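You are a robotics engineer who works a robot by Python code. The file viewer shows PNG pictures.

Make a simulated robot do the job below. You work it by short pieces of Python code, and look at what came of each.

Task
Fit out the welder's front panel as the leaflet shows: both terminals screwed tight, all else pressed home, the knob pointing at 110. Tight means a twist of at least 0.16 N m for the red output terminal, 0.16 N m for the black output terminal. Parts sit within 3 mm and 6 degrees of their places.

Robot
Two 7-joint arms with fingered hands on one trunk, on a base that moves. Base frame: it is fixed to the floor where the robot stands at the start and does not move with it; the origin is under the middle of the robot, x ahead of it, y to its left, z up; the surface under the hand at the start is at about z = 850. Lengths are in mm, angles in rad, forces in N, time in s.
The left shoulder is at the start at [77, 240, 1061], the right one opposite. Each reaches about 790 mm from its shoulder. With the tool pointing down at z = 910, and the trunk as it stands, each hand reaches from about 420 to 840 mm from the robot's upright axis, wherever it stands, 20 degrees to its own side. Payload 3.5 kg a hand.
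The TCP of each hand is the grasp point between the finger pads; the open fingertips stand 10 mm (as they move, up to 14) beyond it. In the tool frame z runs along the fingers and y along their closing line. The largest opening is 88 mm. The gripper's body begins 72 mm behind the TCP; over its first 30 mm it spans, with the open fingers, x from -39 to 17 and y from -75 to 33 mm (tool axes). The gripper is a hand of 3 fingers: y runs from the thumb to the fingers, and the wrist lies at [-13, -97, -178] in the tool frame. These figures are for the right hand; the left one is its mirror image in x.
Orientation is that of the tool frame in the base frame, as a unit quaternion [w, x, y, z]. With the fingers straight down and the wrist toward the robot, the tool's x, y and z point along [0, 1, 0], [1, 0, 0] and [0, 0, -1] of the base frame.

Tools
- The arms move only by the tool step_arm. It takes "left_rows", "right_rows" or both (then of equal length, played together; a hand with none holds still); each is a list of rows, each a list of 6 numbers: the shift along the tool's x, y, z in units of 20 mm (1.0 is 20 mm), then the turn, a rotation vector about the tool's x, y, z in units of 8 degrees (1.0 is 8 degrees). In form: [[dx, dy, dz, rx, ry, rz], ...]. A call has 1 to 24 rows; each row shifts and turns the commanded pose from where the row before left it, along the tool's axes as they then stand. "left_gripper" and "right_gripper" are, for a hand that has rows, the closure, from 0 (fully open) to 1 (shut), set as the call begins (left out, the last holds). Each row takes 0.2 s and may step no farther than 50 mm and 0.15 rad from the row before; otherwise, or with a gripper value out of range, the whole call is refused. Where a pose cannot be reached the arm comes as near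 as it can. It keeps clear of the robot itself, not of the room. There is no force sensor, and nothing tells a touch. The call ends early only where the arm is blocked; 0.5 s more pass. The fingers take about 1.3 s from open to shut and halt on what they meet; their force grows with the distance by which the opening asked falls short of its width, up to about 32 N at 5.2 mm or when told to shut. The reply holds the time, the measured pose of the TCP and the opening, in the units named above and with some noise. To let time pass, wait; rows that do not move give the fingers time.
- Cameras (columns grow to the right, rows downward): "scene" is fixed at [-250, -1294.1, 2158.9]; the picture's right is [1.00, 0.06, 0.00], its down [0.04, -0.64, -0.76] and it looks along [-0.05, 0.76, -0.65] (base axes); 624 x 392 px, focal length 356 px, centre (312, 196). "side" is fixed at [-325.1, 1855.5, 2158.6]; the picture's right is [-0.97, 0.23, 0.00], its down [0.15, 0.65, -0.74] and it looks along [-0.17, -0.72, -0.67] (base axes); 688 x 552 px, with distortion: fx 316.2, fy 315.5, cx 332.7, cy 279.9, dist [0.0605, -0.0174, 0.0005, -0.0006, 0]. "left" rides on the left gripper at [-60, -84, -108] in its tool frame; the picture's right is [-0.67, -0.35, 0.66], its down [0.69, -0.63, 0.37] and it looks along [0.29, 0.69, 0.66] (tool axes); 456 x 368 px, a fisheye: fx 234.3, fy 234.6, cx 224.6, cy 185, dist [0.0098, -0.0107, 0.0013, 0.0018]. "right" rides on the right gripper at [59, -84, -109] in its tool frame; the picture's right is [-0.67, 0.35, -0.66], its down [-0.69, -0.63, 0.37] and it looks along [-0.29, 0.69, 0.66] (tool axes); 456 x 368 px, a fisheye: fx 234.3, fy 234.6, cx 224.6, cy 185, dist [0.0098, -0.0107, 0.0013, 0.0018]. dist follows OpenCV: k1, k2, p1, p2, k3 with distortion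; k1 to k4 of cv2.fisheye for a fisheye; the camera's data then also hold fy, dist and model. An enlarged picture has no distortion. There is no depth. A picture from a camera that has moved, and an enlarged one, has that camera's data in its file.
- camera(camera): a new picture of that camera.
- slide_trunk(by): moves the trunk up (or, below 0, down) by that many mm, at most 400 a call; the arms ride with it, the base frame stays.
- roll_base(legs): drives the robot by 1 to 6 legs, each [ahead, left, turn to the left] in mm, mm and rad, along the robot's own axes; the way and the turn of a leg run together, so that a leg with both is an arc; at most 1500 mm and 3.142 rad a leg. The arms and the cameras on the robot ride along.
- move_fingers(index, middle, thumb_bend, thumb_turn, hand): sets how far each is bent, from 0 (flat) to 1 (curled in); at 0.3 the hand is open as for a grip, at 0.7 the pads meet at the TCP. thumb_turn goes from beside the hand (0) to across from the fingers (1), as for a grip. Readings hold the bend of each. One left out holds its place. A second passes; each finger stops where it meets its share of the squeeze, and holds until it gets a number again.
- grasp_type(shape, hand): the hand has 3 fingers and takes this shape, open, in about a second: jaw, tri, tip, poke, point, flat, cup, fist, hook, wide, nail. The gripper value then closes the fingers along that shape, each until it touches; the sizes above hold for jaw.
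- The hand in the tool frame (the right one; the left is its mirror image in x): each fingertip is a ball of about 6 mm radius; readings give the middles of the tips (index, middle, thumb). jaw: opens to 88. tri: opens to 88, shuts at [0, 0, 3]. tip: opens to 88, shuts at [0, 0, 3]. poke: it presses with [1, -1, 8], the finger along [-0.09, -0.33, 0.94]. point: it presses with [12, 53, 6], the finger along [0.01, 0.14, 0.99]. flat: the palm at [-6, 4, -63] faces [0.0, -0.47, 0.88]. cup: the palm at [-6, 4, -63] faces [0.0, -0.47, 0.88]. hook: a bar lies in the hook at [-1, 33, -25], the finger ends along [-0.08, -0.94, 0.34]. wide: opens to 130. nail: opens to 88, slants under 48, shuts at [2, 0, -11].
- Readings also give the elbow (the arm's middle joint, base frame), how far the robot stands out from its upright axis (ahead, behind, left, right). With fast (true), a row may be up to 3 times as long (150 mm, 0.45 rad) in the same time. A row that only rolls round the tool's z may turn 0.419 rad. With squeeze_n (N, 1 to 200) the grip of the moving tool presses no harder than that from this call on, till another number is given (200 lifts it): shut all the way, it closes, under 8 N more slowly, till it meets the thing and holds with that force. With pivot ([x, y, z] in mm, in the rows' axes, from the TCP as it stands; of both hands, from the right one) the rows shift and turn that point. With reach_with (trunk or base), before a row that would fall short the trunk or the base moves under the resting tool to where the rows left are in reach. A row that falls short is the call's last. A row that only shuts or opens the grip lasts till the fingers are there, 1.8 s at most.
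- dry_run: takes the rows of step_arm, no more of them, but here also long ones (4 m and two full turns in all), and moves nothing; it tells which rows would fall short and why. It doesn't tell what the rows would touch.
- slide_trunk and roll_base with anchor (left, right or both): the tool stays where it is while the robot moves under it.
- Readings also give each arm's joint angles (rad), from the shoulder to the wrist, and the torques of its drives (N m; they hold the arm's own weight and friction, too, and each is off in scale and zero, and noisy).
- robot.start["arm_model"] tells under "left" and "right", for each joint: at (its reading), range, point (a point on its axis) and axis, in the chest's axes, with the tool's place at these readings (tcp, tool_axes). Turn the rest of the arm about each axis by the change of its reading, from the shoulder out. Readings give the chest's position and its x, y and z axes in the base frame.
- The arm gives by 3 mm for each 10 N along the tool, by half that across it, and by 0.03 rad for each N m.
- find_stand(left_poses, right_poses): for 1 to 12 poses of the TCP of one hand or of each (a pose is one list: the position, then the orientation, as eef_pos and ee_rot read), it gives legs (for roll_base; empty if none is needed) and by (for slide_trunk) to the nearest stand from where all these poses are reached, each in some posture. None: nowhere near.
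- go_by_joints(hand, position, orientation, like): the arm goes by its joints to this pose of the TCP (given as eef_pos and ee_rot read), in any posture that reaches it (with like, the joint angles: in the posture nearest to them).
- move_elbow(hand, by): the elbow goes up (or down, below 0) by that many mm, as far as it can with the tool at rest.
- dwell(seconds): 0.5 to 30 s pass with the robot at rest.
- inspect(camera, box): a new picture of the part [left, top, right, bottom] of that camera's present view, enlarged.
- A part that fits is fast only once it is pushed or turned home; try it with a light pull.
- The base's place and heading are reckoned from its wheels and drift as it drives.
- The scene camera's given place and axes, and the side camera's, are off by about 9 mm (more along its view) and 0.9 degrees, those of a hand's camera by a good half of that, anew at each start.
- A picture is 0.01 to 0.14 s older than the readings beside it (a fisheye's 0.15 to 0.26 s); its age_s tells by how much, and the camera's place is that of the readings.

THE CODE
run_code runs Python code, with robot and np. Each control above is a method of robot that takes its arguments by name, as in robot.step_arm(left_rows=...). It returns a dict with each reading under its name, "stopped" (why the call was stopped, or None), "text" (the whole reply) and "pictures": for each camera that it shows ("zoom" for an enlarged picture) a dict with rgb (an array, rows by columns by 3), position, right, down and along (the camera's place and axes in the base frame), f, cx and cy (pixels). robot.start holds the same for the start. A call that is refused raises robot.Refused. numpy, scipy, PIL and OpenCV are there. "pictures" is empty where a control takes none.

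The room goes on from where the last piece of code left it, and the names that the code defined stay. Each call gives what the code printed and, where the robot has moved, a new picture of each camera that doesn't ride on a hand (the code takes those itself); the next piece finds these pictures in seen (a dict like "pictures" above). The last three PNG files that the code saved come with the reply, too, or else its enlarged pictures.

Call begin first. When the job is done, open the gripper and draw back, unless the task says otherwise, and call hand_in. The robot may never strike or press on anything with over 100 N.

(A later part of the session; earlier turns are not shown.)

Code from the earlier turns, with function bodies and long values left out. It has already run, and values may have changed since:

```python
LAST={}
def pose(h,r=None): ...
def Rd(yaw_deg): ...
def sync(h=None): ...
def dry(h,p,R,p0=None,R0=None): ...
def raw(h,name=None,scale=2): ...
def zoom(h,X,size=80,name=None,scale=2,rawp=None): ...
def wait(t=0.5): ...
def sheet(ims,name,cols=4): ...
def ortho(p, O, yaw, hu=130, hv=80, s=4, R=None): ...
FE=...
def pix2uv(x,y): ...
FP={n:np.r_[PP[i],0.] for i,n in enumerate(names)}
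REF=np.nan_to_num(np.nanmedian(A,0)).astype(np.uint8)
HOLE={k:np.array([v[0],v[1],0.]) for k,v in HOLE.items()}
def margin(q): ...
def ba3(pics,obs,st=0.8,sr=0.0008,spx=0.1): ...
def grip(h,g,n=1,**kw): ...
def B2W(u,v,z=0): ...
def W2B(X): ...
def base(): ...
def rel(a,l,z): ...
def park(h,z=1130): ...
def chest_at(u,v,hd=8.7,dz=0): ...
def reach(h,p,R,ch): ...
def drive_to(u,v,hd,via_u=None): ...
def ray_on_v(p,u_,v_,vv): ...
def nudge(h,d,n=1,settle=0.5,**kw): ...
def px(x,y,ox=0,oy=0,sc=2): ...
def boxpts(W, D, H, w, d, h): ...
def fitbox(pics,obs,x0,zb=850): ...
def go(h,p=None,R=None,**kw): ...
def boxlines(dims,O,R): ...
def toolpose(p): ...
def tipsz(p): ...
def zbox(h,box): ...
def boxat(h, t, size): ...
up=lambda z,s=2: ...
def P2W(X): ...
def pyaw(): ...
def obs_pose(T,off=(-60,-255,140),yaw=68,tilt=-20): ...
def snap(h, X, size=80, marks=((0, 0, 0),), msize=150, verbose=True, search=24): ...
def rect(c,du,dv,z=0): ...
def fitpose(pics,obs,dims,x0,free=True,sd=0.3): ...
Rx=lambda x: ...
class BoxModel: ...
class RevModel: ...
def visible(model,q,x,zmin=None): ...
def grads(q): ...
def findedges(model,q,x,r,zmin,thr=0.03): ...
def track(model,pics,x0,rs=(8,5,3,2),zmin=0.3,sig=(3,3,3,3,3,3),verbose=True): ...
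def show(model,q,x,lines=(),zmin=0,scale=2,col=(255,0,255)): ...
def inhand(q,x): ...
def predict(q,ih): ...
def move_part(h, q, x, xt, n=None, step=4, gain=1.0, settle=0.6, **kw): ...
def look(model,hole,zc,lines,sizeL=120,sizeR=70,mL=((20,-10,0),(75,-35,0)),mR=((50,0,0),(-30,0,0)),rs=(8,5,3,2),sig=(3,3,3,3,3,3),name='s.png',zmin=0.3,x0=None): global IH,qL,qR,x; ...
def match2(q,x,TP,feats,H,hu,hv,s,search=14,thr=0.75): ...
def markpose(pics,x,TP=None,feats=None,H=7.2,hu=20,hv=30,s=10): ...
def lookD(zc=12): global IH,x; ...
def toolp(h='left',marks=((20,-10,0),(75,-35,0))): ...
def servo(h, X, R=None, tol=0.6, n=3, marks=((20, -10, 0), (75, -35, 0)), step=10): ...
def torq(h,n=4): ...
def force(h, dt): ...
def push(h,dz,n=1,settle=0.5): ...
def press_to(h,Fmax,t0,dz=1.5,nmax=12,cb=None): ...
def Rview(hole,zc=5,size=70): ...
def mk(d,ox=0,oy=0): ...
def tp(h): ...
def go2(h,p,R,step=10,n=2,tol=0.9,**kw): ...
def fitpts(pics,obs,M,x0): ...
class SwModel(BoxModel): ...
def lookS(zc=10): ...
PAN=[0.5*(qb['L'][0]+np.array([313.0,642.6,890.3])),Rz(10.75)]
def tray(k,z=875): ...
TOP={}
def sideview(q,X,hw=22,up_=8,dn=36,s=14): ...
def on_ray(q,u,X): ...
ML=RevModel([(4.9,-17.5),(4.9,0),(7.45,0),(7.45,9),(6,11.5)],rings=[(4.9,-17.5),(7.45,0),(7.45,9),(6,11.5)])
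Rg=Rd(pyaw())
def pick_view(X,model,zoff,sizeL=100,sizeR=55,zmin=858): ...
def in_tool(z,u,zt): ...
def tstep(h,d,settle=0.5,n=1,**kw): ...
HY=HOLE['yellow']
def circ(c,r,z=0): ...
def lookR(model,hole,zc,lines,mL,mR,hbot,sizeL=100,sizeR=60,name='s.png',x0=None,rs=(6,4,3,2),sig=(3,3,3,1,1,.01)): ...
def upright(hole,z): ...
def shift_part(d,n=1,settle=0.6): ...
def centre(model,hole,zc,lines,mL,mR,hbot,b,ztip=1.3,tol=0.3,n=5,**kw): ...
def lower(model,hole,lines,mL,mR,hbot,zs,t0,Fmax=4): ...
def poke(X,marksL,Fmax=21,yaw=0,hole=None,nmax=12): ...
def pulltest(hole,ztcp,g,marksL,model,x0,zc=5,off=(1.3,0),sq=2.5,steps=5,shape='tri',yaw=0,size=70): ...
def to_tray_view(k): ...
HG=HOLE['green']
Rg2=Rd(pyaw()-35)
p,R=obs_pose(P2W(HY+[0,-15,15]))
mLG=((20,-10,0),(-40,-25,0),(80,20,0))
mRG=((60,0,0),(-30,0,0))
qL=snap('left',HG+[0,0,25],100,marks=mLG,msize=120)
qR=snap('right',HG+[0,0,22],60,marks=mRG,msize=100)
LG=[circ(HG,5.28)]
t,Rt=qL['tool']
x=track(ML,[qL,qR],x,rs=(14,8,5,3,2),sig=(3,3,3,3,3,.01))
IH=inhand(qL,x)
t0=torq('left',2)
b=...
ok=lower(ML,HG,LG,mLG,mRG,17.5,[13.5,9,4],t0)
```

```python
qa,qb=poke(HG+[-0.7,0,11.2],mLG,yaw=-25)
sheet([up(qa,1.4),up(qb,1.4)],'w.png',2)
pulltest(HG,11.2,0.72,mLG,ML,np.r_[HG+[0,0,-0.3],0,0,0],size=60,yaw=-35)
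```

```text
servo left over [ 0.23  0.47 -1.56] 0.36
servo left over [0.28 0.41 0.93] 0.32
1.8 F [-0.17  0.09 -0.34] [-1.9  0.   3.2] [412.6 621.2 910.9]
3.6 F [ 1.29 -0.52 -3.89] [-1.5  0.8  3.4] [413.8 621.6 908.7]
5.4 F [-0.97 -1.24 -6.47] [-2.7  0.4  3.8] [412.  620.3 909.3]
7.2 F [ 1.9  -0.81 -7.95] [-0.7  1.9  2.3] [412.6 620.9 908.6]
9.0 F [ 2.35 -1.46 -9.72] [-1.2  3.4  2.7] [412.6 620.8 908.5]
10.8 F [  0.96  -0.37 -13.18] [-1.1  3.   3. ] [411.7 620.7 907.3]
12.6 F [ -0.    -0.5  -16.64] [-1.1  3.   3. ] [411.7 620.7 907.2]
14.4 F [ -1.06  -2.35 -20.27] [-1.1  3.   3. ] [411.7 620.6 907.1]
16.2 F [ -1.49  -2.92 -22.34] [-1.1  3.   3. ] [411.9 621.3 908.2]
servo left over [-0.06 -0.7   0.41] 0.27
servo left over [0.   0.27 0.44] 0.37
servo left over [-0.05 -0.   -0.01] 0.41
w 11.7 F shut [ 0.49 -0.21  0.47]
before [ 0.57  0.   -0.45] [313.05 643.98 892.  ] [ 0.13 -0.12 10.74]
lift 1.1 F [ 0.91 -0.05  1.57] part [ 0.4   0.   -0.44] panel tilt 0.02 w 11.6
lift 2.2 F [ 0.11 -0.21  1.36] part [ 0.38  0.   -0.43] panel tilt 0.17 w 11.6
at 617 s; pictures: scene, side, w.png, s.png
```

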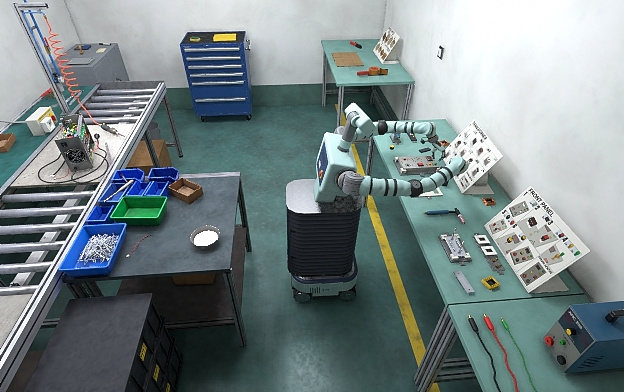

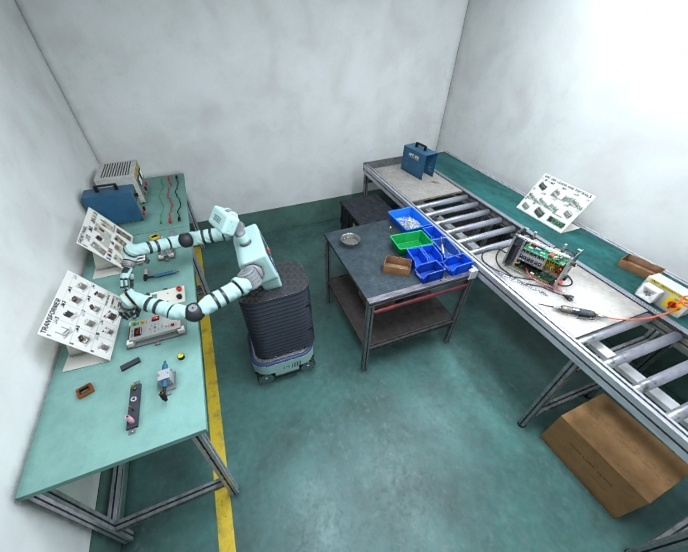

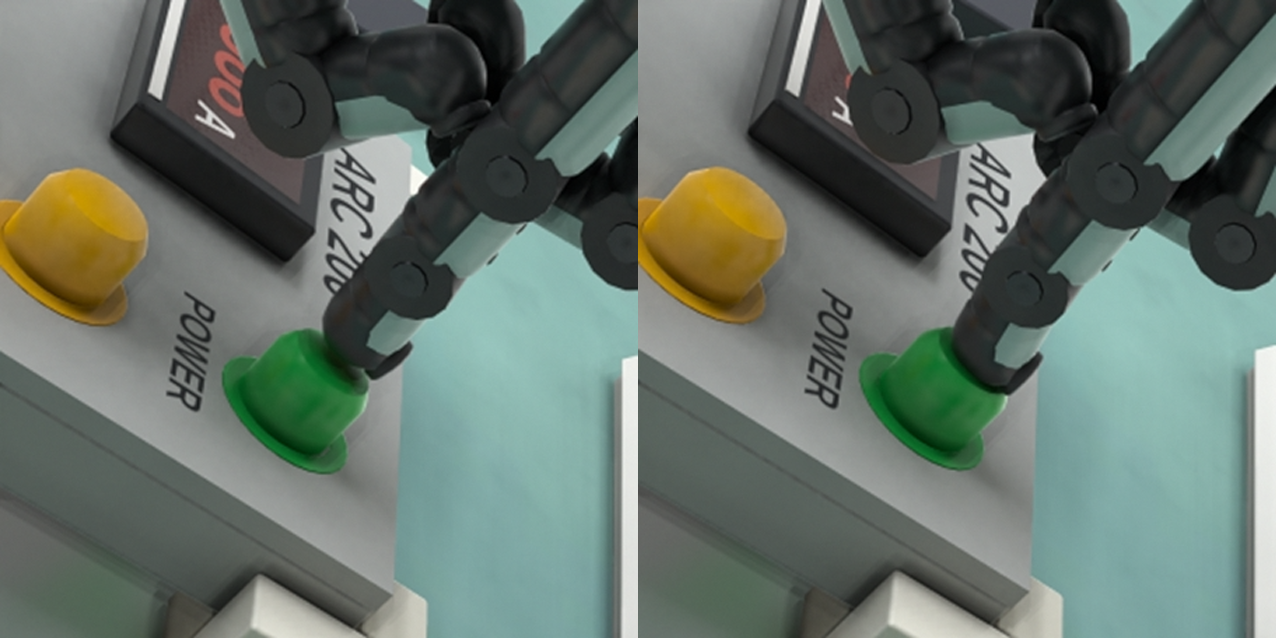

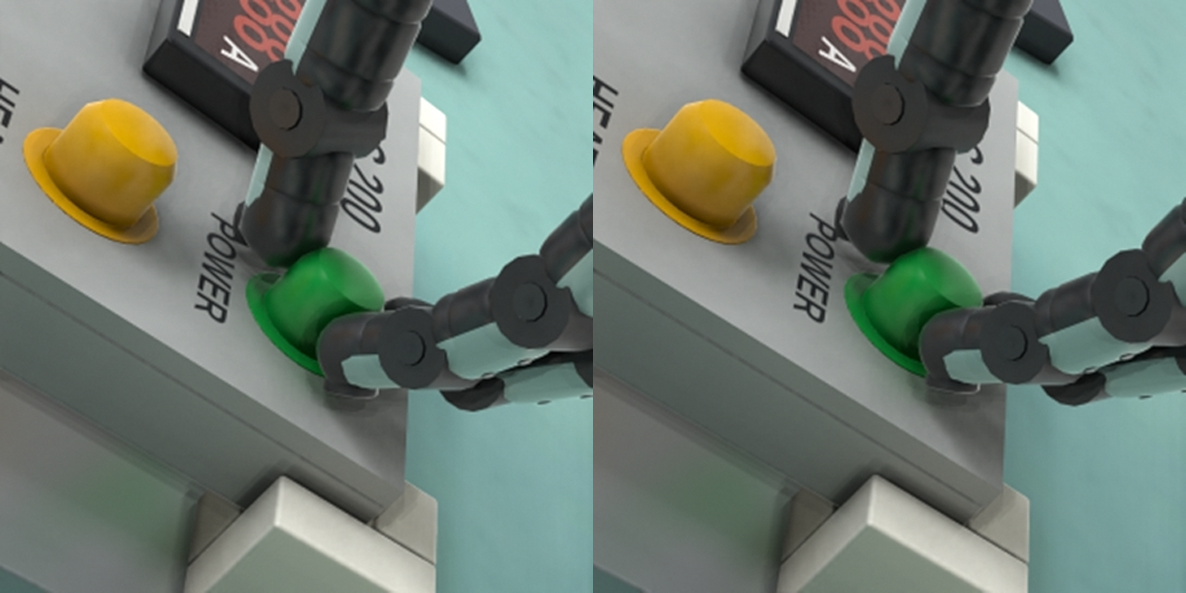

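```python
go('left',pose('left')[0]+[0,0,35],Rg,step=20)
to_tray_view('black')
grip('left',0.45)
MT=RevModel([(9.7,-17),(9.7,0),(14.75,0),(14.75,13.5),(13.1,15)],rings=[(9.7,-17),(14.75,0),(13.1,15),(7.3,15),(4.6,14.3)])
G=TOP['black']+[0,0,-2.3]-Rg@np.array([0.3,-1.0,0])
sync(); print(dry('left',G+[0,0,90],Rg)['text'][:200])
go('left',G+[0,0,90],Rg,step=30); go2('left',G+[0,0,22],Rg,n=2); go2('left',G,Rg,step=6)
zl,zr=pick_view(TOP['black'],MT,15,sizeL=120,sizeR=65)
```

```text
left at [413.4 620.1 969.3] err [-0.7  2.5 -1.4] [-0.32 -0.03 -0.2 ] w 26.4
every row is in reach
right fingertips at the last pose, as now bent (base frame): [[303.0, 263.0, 1
right at [306.9 243.7 941.1] err [ 3.76 -2.02  2.12] [-0.06  0.24  0.25] w 17.1
[  62.06 -118.05 1016.2 ]
every row is in reach
left fingertips at the last pose, as now bent (base frame): [[275.0, 425.0, 967.0], [273.0, 440.0, 967.0], [214.0, 421.0, 968.0]]
left at [244.4 430.5 970.4] err [1.45 1.   0.84] [ 0.66 -0.1  -0.2 ] w 47.1
left off by [-0.97  0.83  0.75]
left off by [1.02 0.78 0.06]
at 634 s; pictures: scene, side, s.png
```

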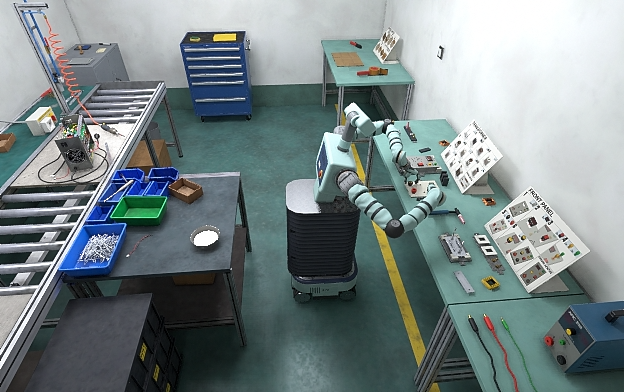

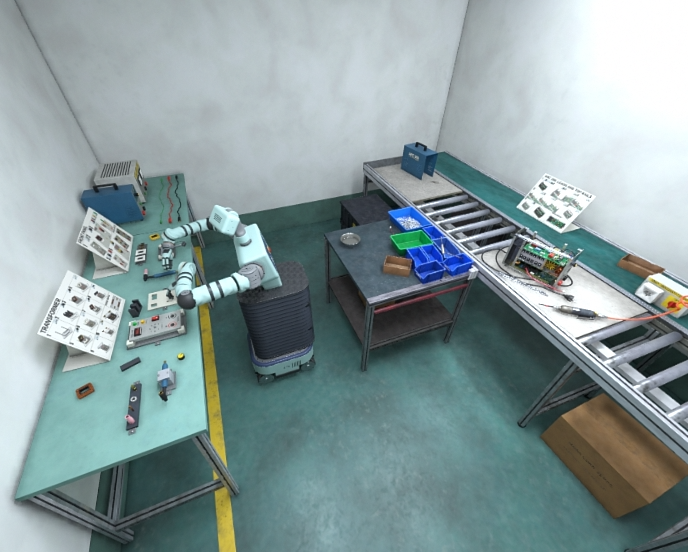

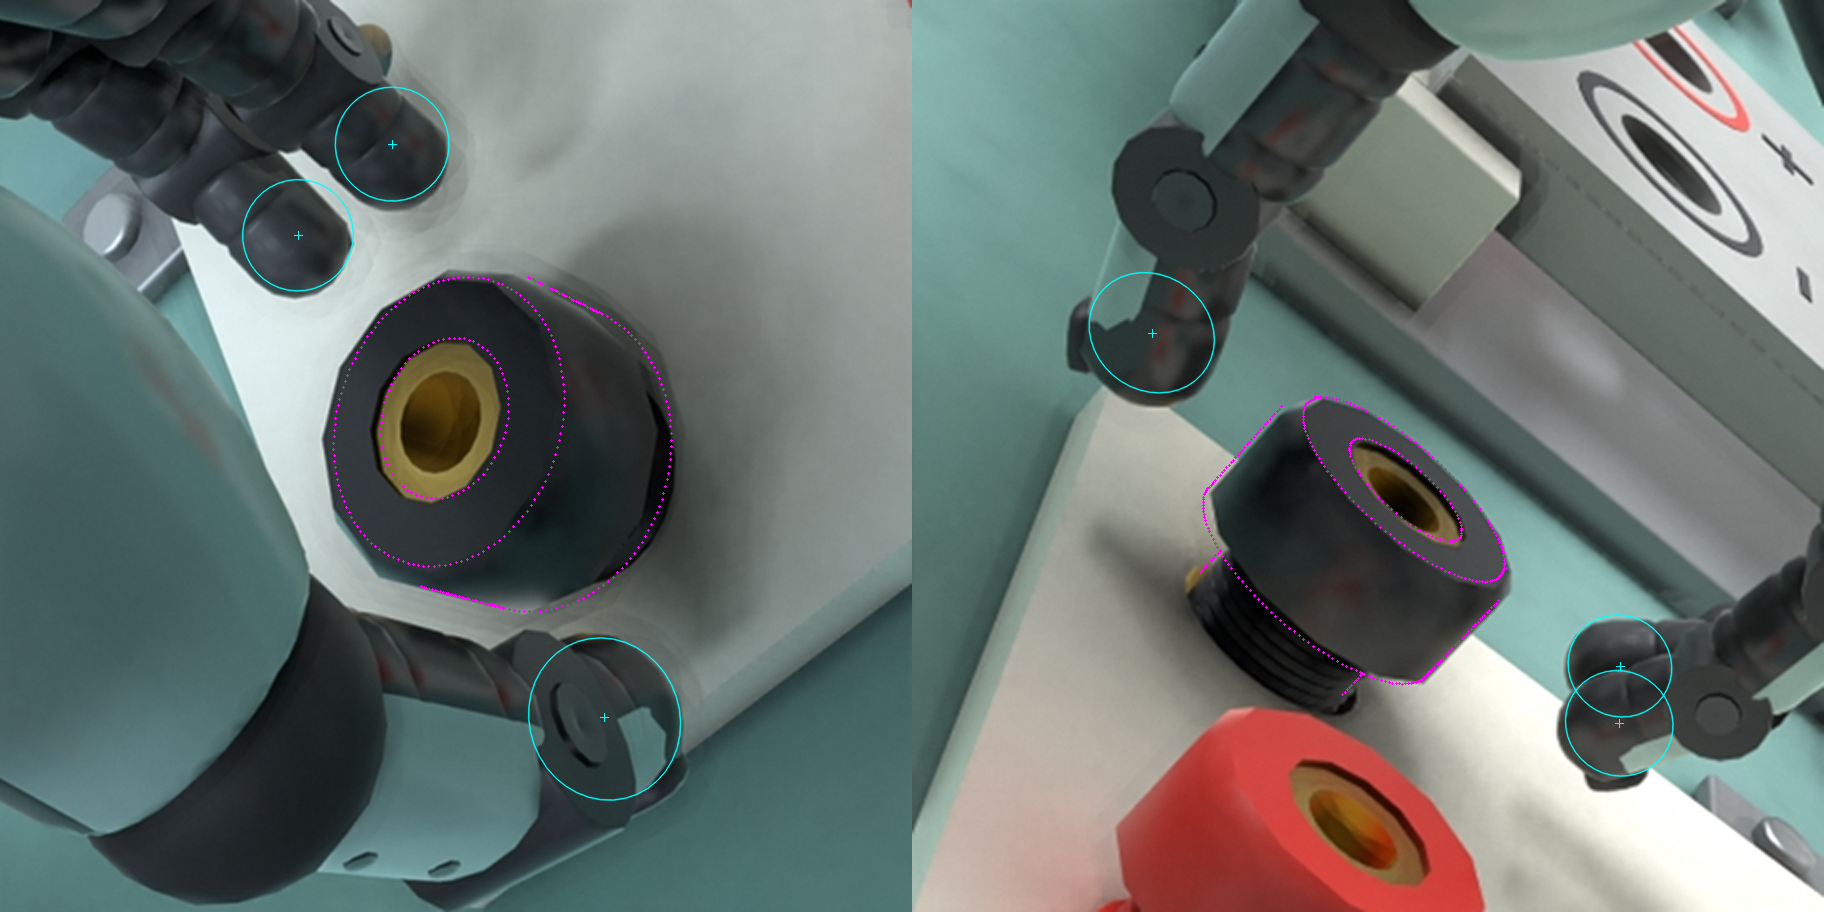

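```python
c=in_tool(zl,px(436,420),-1.3); print(c)
tstep('left',[c[0]-0.3,c[1]+1.0,1.0])
BXt=boxat('left',[0,0,6],110)
z0=zbox('left',BXt); r0=zoom('right',TOP['black'],65)
grip('left',1.0,squeeze_n=12); wait(1.0); print(LAST['left_width'],LAST['left_fingertips'])
za=zbox('left',BXt); ra=zoom('right',TOP['black'],65)
t0=torq('left',1)
tstep('left',[0,0,-4],n=2); F=force('left',torq('left',1)-t0); print(F)
if F[2]<3: tstep('left',[0,0,-10],n=4)
zb=zbox('left',BXt); rb=zoom('right',TOP['black'],65); print(LAST['left_width'],LAST['left_fingertips'])
sheet([up(z0,1.4),up(za,1.4),up(zb,1.4),up(r0,1.4),up(ra,1.4),up(rb,1.4)],'s.png',3)
```

```text
[-0.24 -2.23 -1.3 ]
23.2 [[-7.0, 17.7, 2.5], [6.8, 16.4, 3.2], [-0.1, -18.9, 2.3]]
[ 0.12  0.29 -0.3 ]
22.3 [[-7.0, 17.7, 2.5], [7.9, 16.2, 2.5], [-0.1, -18.9, 2.3]]
at 641 s; pictures: scene, side, s.png
```

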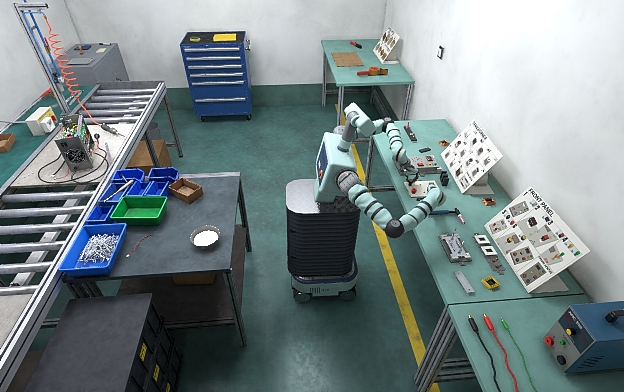

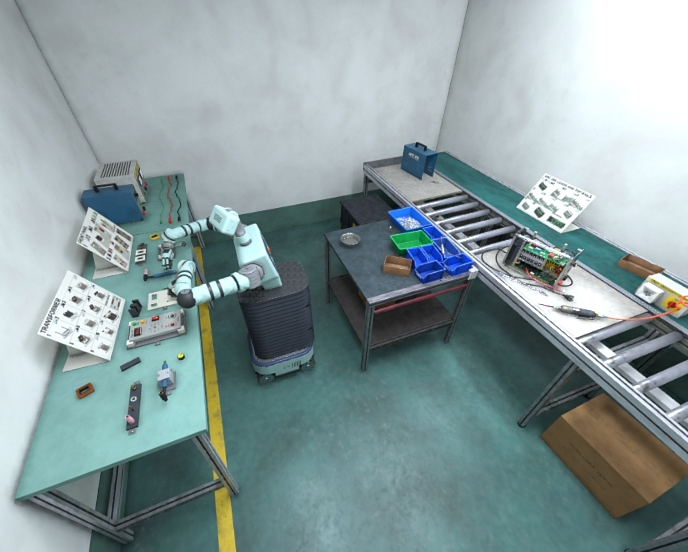

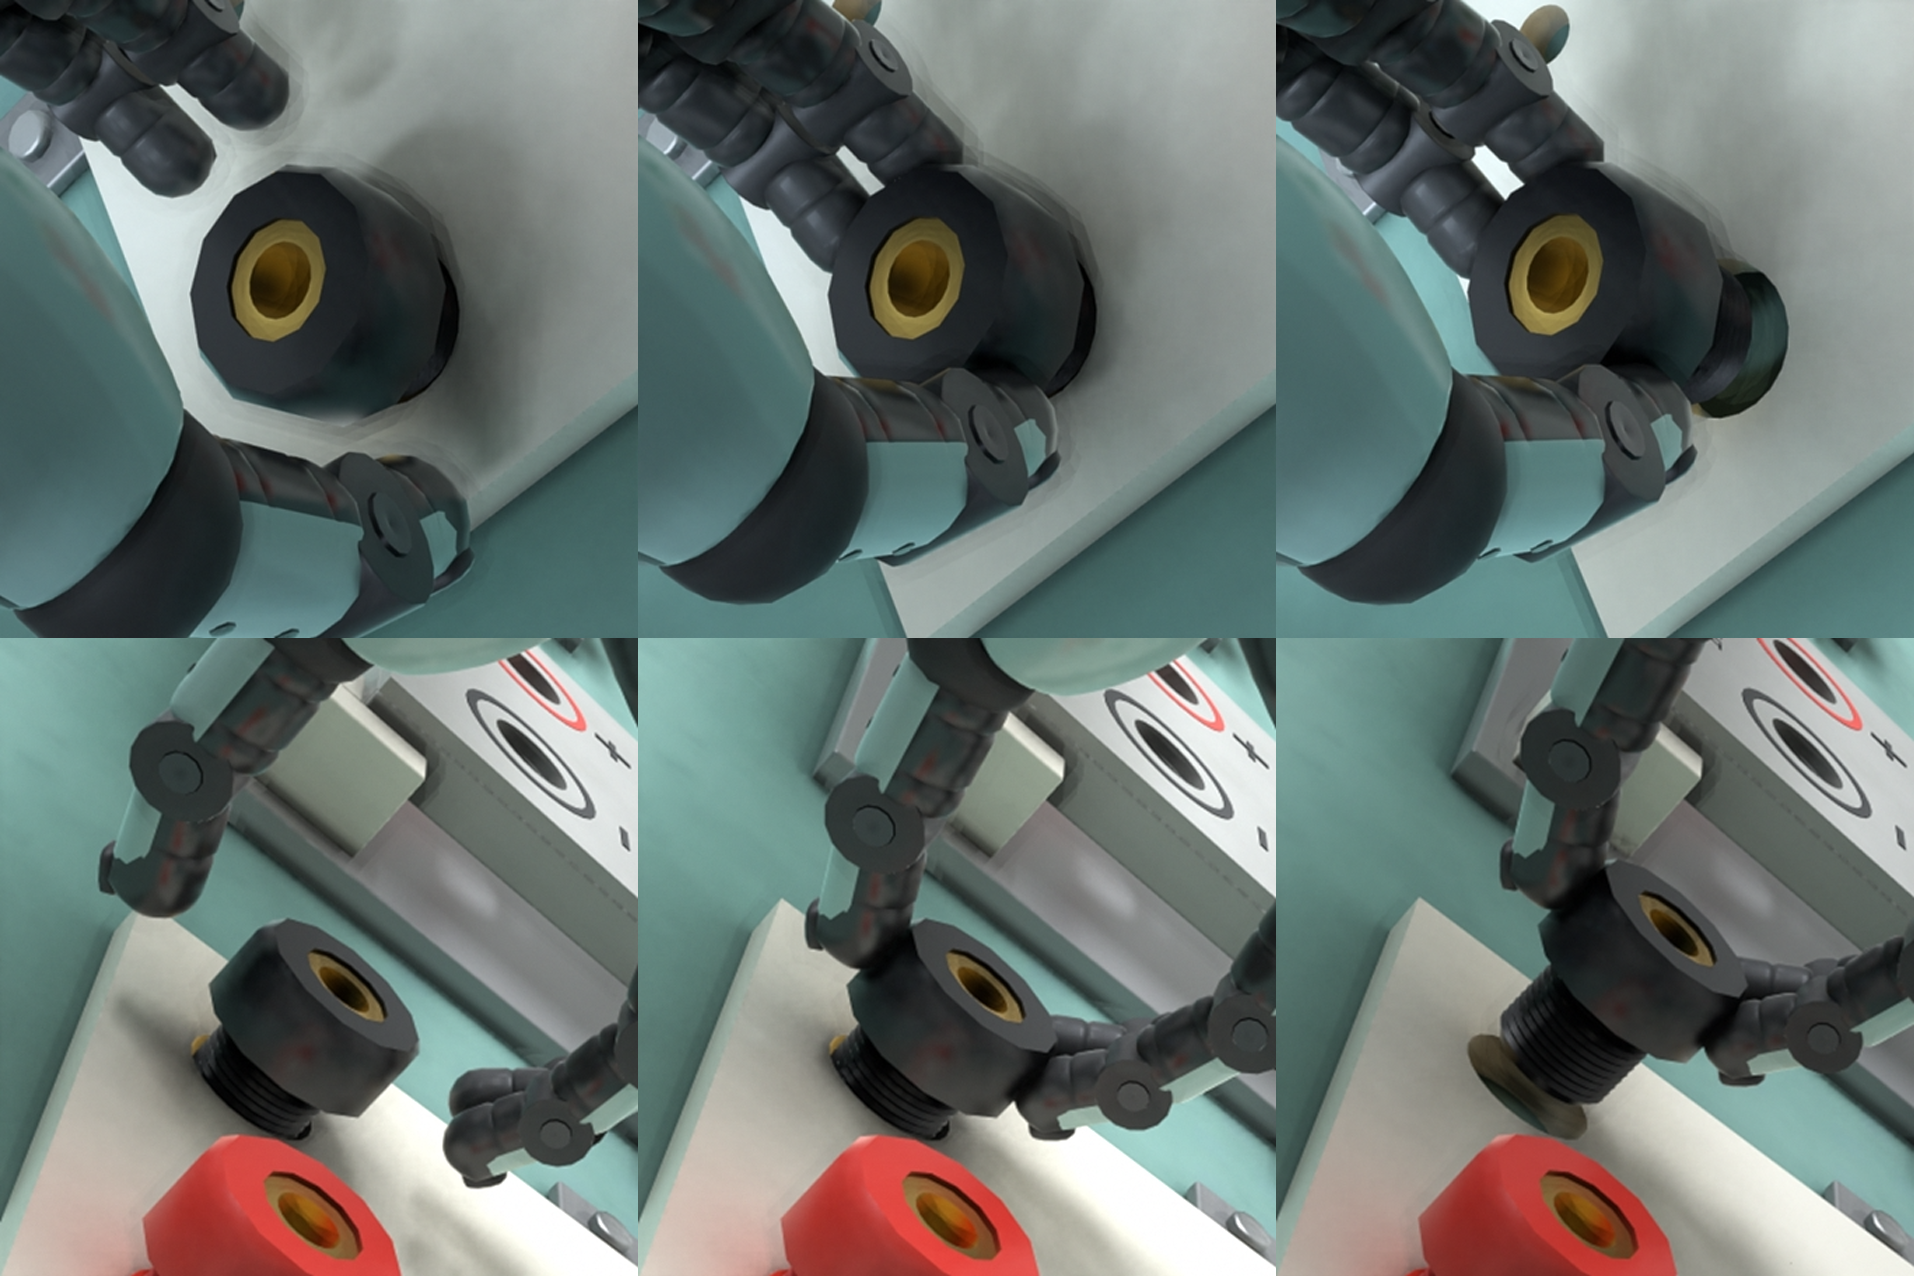

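```python
tstep('left',[0,0,-80],n=5)
HB=HOLE['black']
go('left',P2W(HB+[0,0,80]),Rd(pyaw()+10),step=25)
p,R=obs_pose(P2W(HB+[0,0,15]),off=(15,-310,140),yaw=78,tilt=-22); sync(); print(W2B(p),dry('right',p,R)['text'][:100])
go('right',pose('right')[0]+[0,0,70],quiet=True); go('right',p+[0,0,20],R,step=25,quiet=True); go('right',p,R); print(LAST['right_joint angles'])
go('left',P2W(HB+[1,0,42]),Rd(pyaw()+10),step=12); wait(0.6); print(LAST['left_joint angles'])
def rollrows(deg,n): return [[0,0,0,0,0,deg/8/n]]*n
print('cw',robot.dry_run(left_rows=rollrows(130,13))['text'][:260]); print('ccw',robot.dry_run(left_rows=rollrows(-60,6))['text'][:260])
mLB=((-40,20,0),(20,-10,0),(-105,0,0)); mRB=((30,0,0),(-60,0,0))
qL=snap('left',HB+[0,0,25],115,marks=mLB,msize=120); qR=snap('right',HB+[0,0,22],60,marks=mRB,msize=100)
LB=[circ(HB,10.25)]
t,Rt=qL['tool']; x=np.r_[t+Rt@[0.3,-1.0,12.7],0,0,0]; print(t-HB)
x=track(MT,[qL,qR],x,rs=(14,8,5,3,2),sig=(3,3,3,3,3,.01)); print(x[:3]-HB,x[3:])
sheet([show(MT,q,x,LB) for q in (qL,qR)],'s.png',2); sheet([w['rgb'] for w in qL['ws']+qR['ws'][:1]],'w.png',4)
```

```text
left at [242.7 598.3 972.1] err [0.28 1.89 1.28] [ 0.19 -0.13  0.19] w 22.4
[432.67 353.61 981.49] every row is in reach
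right fingertips at the last pose, as now bent (base frame): [[370.0, 433.0, 9
right at [374.6 415.5 979.2] err [ 0.4   0.51 -2.29] [ 0.01  0.02 -0.03] w 17.1
[1.485, 0.719, -0.768, 1.22, 2.269, -1.253, -0.407]
left at [244.6 595.5 932.8] err [ 1.2  -1.1  -0.02] [-0.25  0.04 -0.23] w 23.0
[1.667, 1.213, -1.241, 2.121, 1.607, -1.77, 2.068]
cw every row is in reach
left fingertips at the last pose, as now bent (base frame): [[230.0, 581.0, 929.0], [246.0, 578.0, 929.0], [250.0, 613.0, 930.0]]
ccw every row is in reach
left fingertips at the last pose, as now bent (base frame): [[254.0, 610.0, 929.0], [238.0, 611.0, 929.0], [240.0, 576.0, 930.0]]
too few marks 2
Traceback (most recent call last):
  File "code92", line 11, in <module>
    qL=snap('left',HB+[0,0,25],115,marks=mLB,msize=120); qR=snap('right',HB+[0,0,22],60,marks=mRB,msize=100)
  File "code44", line 12, in snap
    q=to_pan(z,*L); t,Rt=toolpose(z); q['tool']=(L[1].T@(t-L[0]),L[1].T@Rt); q['L']=L; q['ws']=ws
TypeError: Value after * must be an iterable, not NoneType
at 651 s; pictures: scene, side, 1806_zoom.png, 1807_zoom.png, 1808_zoom.png
```

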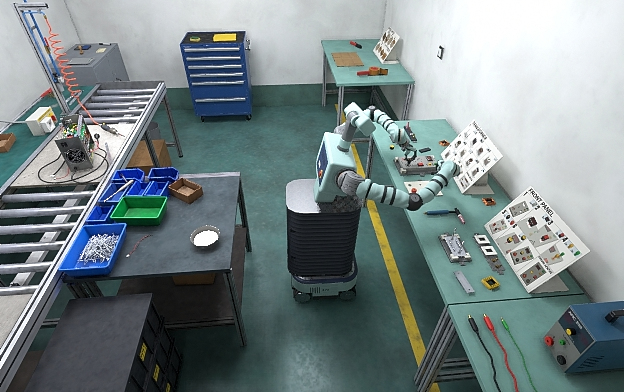

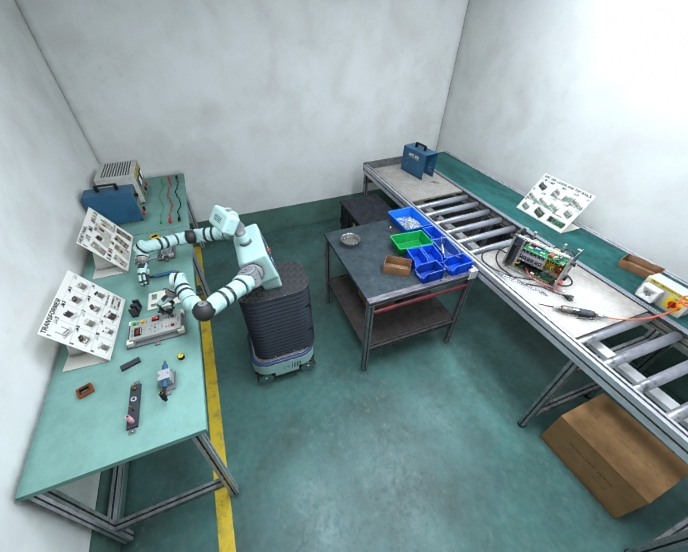

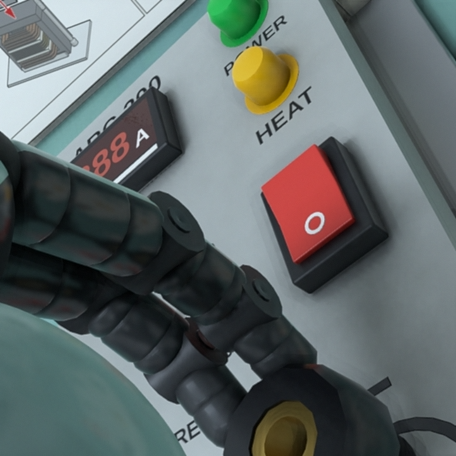

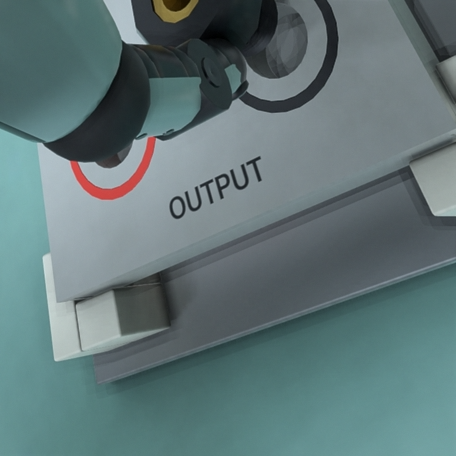

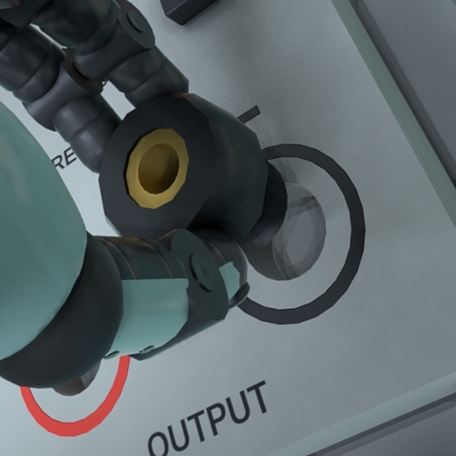

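```python
import inspect as _ins
print(FP)
rp=raw('left'); rr=raw('right')
zl=zoom('left',P2W(HB+[0,0,10]),130,rawp=rp); zr=zoom('right',P2W(HB+[0,0,20]),100,rawp=rr)
print(zl['rgb'].shape, REF.shape)
sheet([up(rp,2) if False else rp['rgb'],rr['rgb'],zl['rgb'],zr['rgb']],'a.png',2)
sheet([REF,ortho(zl,PAN[0],0,R=PAN[1])],'b.png',2)
```

```text
{'ARC': array([103.75,  33.5 ,   0.  ]), '200h': array([103.75,   7.5 ,   0.  ]), 'POWER': array([ 80.75, -40.  ,   0.  ]), 'HEAT': array([ 44., -40.,   0.]), '110': array([26.  , 20.25,  0.  ]), '80': array([18.75, 38.5 ,  0.  ]), '140': array([19. ,  1.5,  0. ]), '50': array([ 2.  , 46.25,  0.  ]), '170': array([ 2., -6.,  0.]), '20': array([-14.75,  38.75,   0.  ]), '200': array([-15.  ,   1.75,   0.  ]), 'CUR': array([-30.  ,  24.25,   0.  ]), 'A': array([-30.,   1.,   0.]), 'plus': array([-50.,  32.,   0.]), 'minus': array([-49.75, -32.  ,   0.  ]), 'OUT': array([-106.25,    0.  ,    0.  ]), 'green': array([ 96., -40.,   0.]), 'yellow': array([ 60., -40.,   0.]), 'red': array([-78.,  32.,   0.]), 'black': array([-78., -32.,   0.])}
(456, 456, 3) (1041, 641, 3)
at 651 s; pictures: a.png, b.png
```

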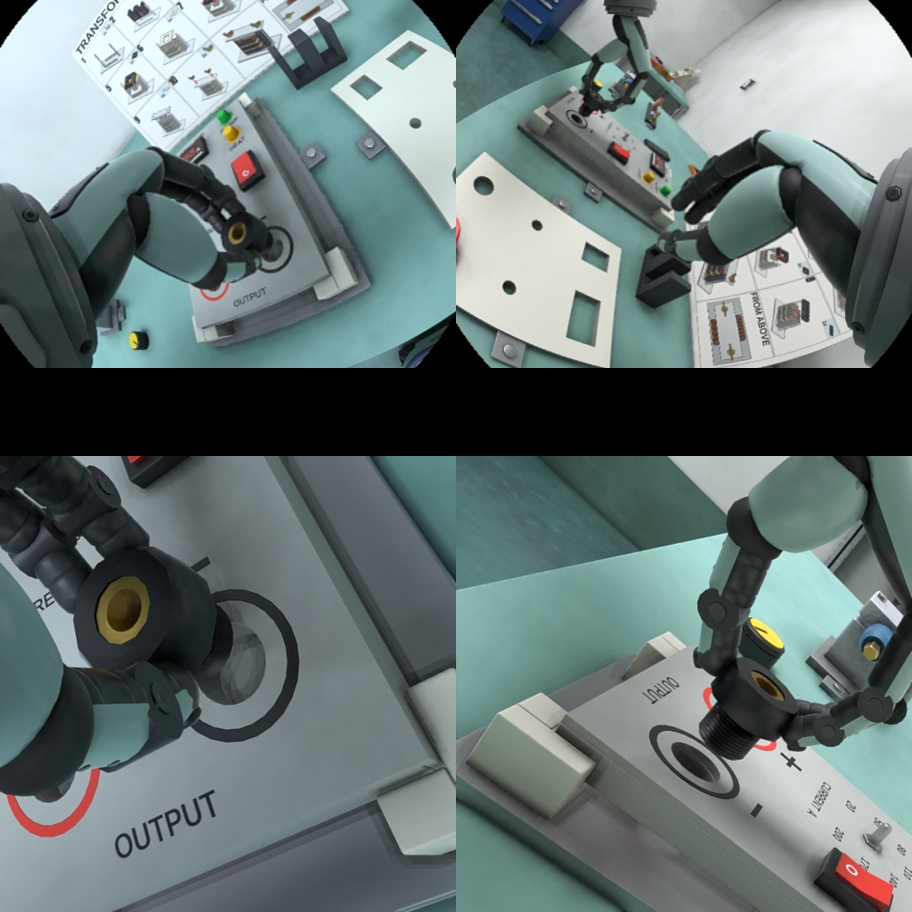

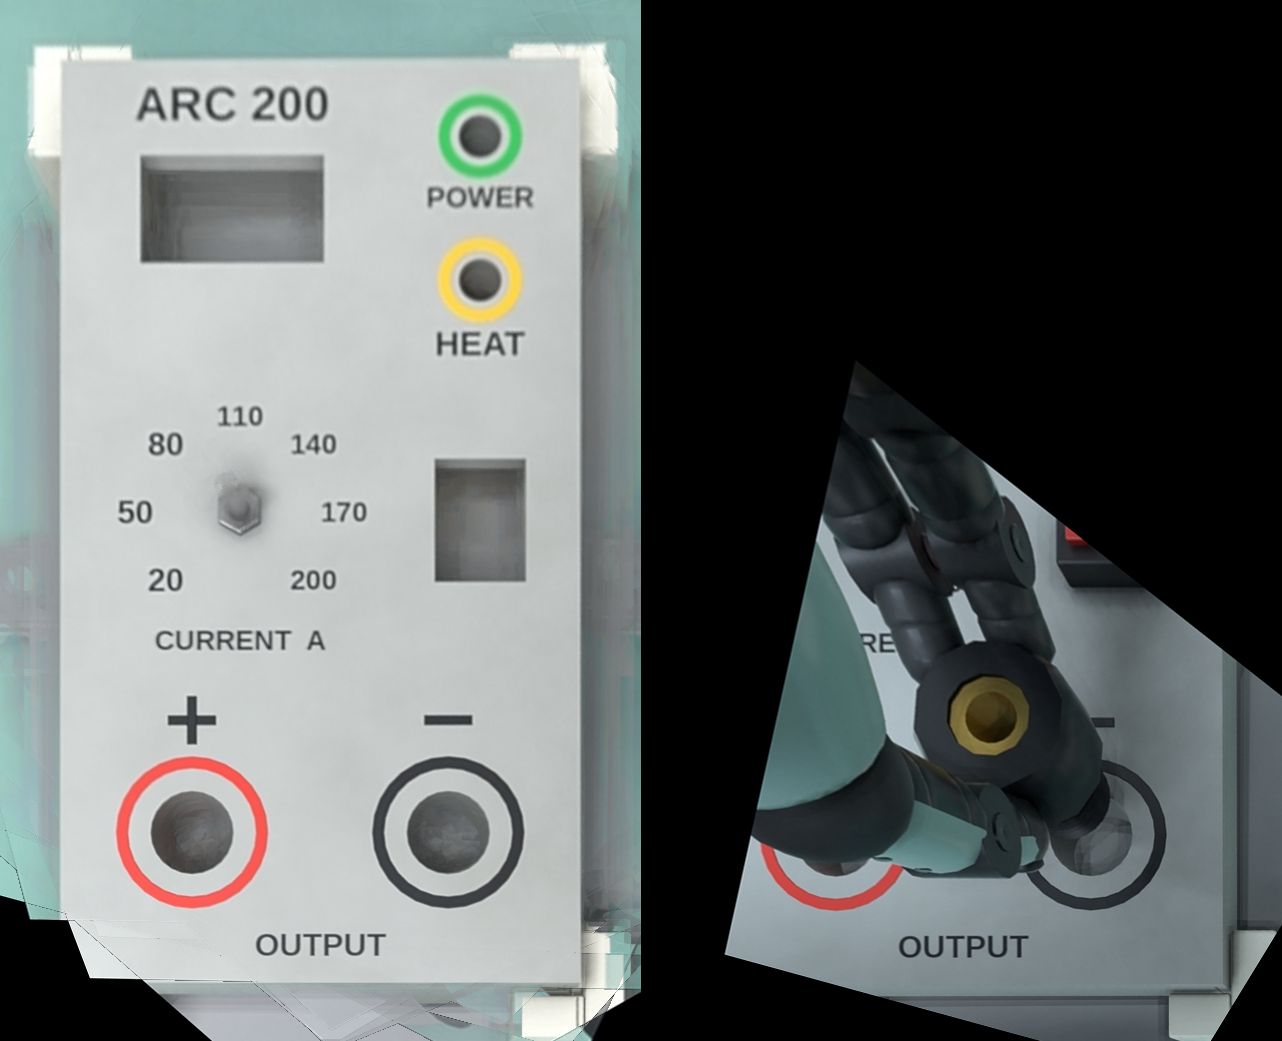

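```python
new={'OUT1':(286,945,36,17),'OUT2':(356,945,36,17),'redb':(192,898,52,18),'blackb':(456,898,48,18),'blackr':(512,842,18,44)}
for k,f in new.items(): FE[k]=f; FP[k]=pix2uv(f[0],f[1])
LB=[circ(HB,10.25)]
mLB=((-100,0,0),(50,-40,0))
qL=snap('left',HB+[0,0,15],120,marks=mLB,msize=120); print(qL['tool'][0]-HB)
qR=snap('right',HB+[0,0,20],70,marks=mRB,msize=100)
t,R=qL['tool']
x0=np.r_[t+R@[0,-1,12.7],0,0,0]; print(x0[:3]-HB)
x=track(MT,[qL,qR],x0,rs=(12,8,5,3,2),sig=(3,3,3,3,3,.01))
print(x[:3]-HB,x[3:]); IH=inhand(qL,x); print(IH[0])
sheet([show(MT,q,x,LB) for q in (qL,qR)],'s.png',2)
```

```text
marks 13 rms 2.18 O [312.81 642.41 890.32] rot [ 0.07 -0.08 10.82]
[ 2.71  0.46 43.13]
marks 36 rms 1.12 O [314.41 641.3  889.85] rot [ 0.01 -0.06 10.71]
[ 1.73  0.21 30.43]
pts [263, 309] med px 0.43
[ 2.33 -1.3  30.35] [ 0.48  0.55 -0.  ]
[-1.59 -0.66 12.78]
at 651 s; pictures: s.png
```

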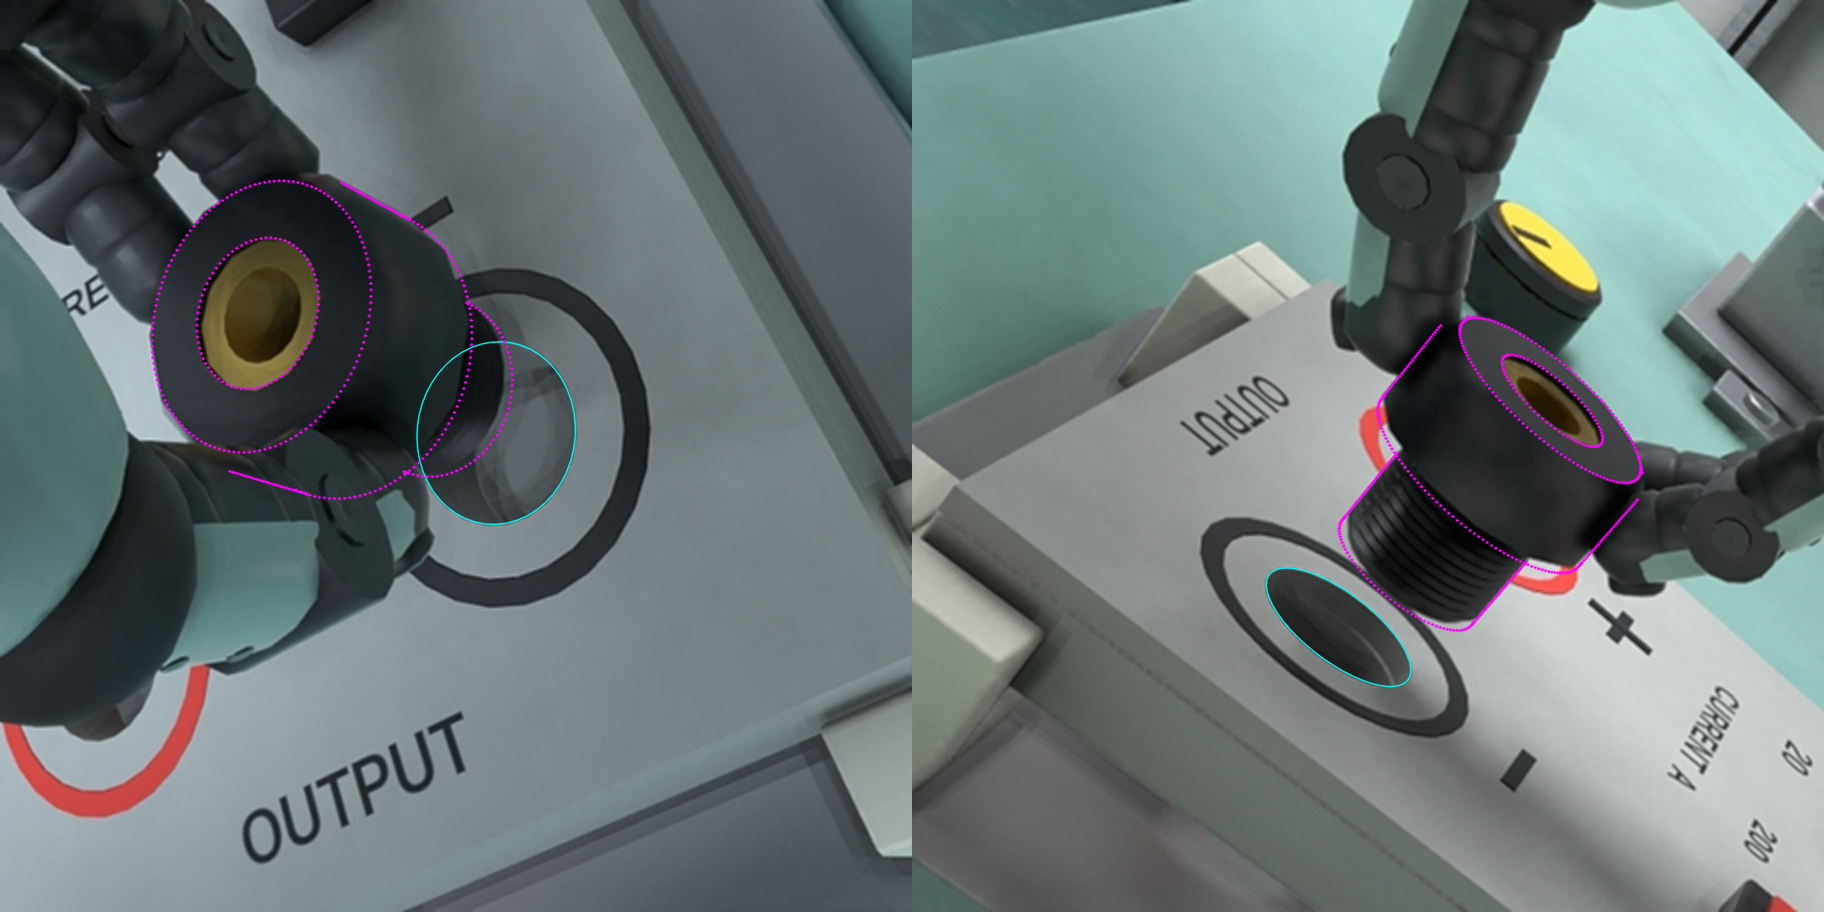

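```python
kwB=dict(sizeL=120,sizeR=70)
move_part('left',qL,x,upright(HB,17+4),n=4)
b=lookR(MT,HB,14,LB,mLB,mRB,17,**kwB)
b=centre(MT,HB,12,LB,mLB,mRB,17,b,ztip=1.0,**kwB)
```

```text
pts [273, 309] med px 0.5
rigid guess [-0.63  0.93 19.75] [ 0.27  0.17 -0.01] | fit [-0.7   1.09 19.67] [ 0.58  0.22 -0.01] | tool [-0.33  2.73 32.52] w 23.0
   tip [-0.76  1.26  2.67] in hand [-1.43 -0.7  12.86]
pts [275, 301] med px 0.44
rigid guess [ 0.24 -0.6  18.73] [ 0.78  0.11 -0.08] | fit [ 0.26 -0.85 18.98] [ 0.3   0.09 -0.08] | tool [ 0.59  1.   31.58] w 23.1
   tip [ 0.23 -0.76  1.99] in hand [-1.67 -0.73 12.61]
pts [271, 298] med px 0.44
rigid guess [-0.46  0.64 18.35] [ 0.11  0.17 -0.02] | fit [-0.33  0.94 18.05] [ 0.47  0.23 -0.02] | tool [-0.11  2.53 30.95] w 23.1
   tip [-0.39  1.08  1.05] in hand [-1.39 -0.55 12.91]
pts [265, 310] med px 0.48
rigid guess [-0.3  -0.53 17.11] [ 0.59  0.11 -0.11] | fit [-0.47 -0.73 17.32] [ 0.33  0.25 -0.11] | tool [-0.1   1.03 30.01] w 23.1
   tip [-0.54 -0.64  0.32] in hand [-1.57 -0.75 12.7 ]
pts [256, 304] med px 0.49
rigid guess [ 0.71 -0.47 18.5 ] [ 0.45  0.26 -0.08] | fit [ 0.7  -0.45 18.56] [ 0.45  0.14 -0.08] | tool [ 1.08  1.27 31.19] w 23.3
   tip [ 0.66 -0.32  1.56] in hand [-1.55 -0.76 12.63]
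pts [270, 296] med px 0.48
rigid guess [-0.06  0.08 18.78] [ 0.52  0.12 -0.07] | fit [-0.06  0.07 18.78] [ 0.51  0.11 -0.07] | tool [ 0.31  1.79 31.41] w 23.3
   tip [-0.09  0.22  1.78] in hand [-1.57 -0.76 12.63]
at 659 s; pictures: scene, side, s.png
```

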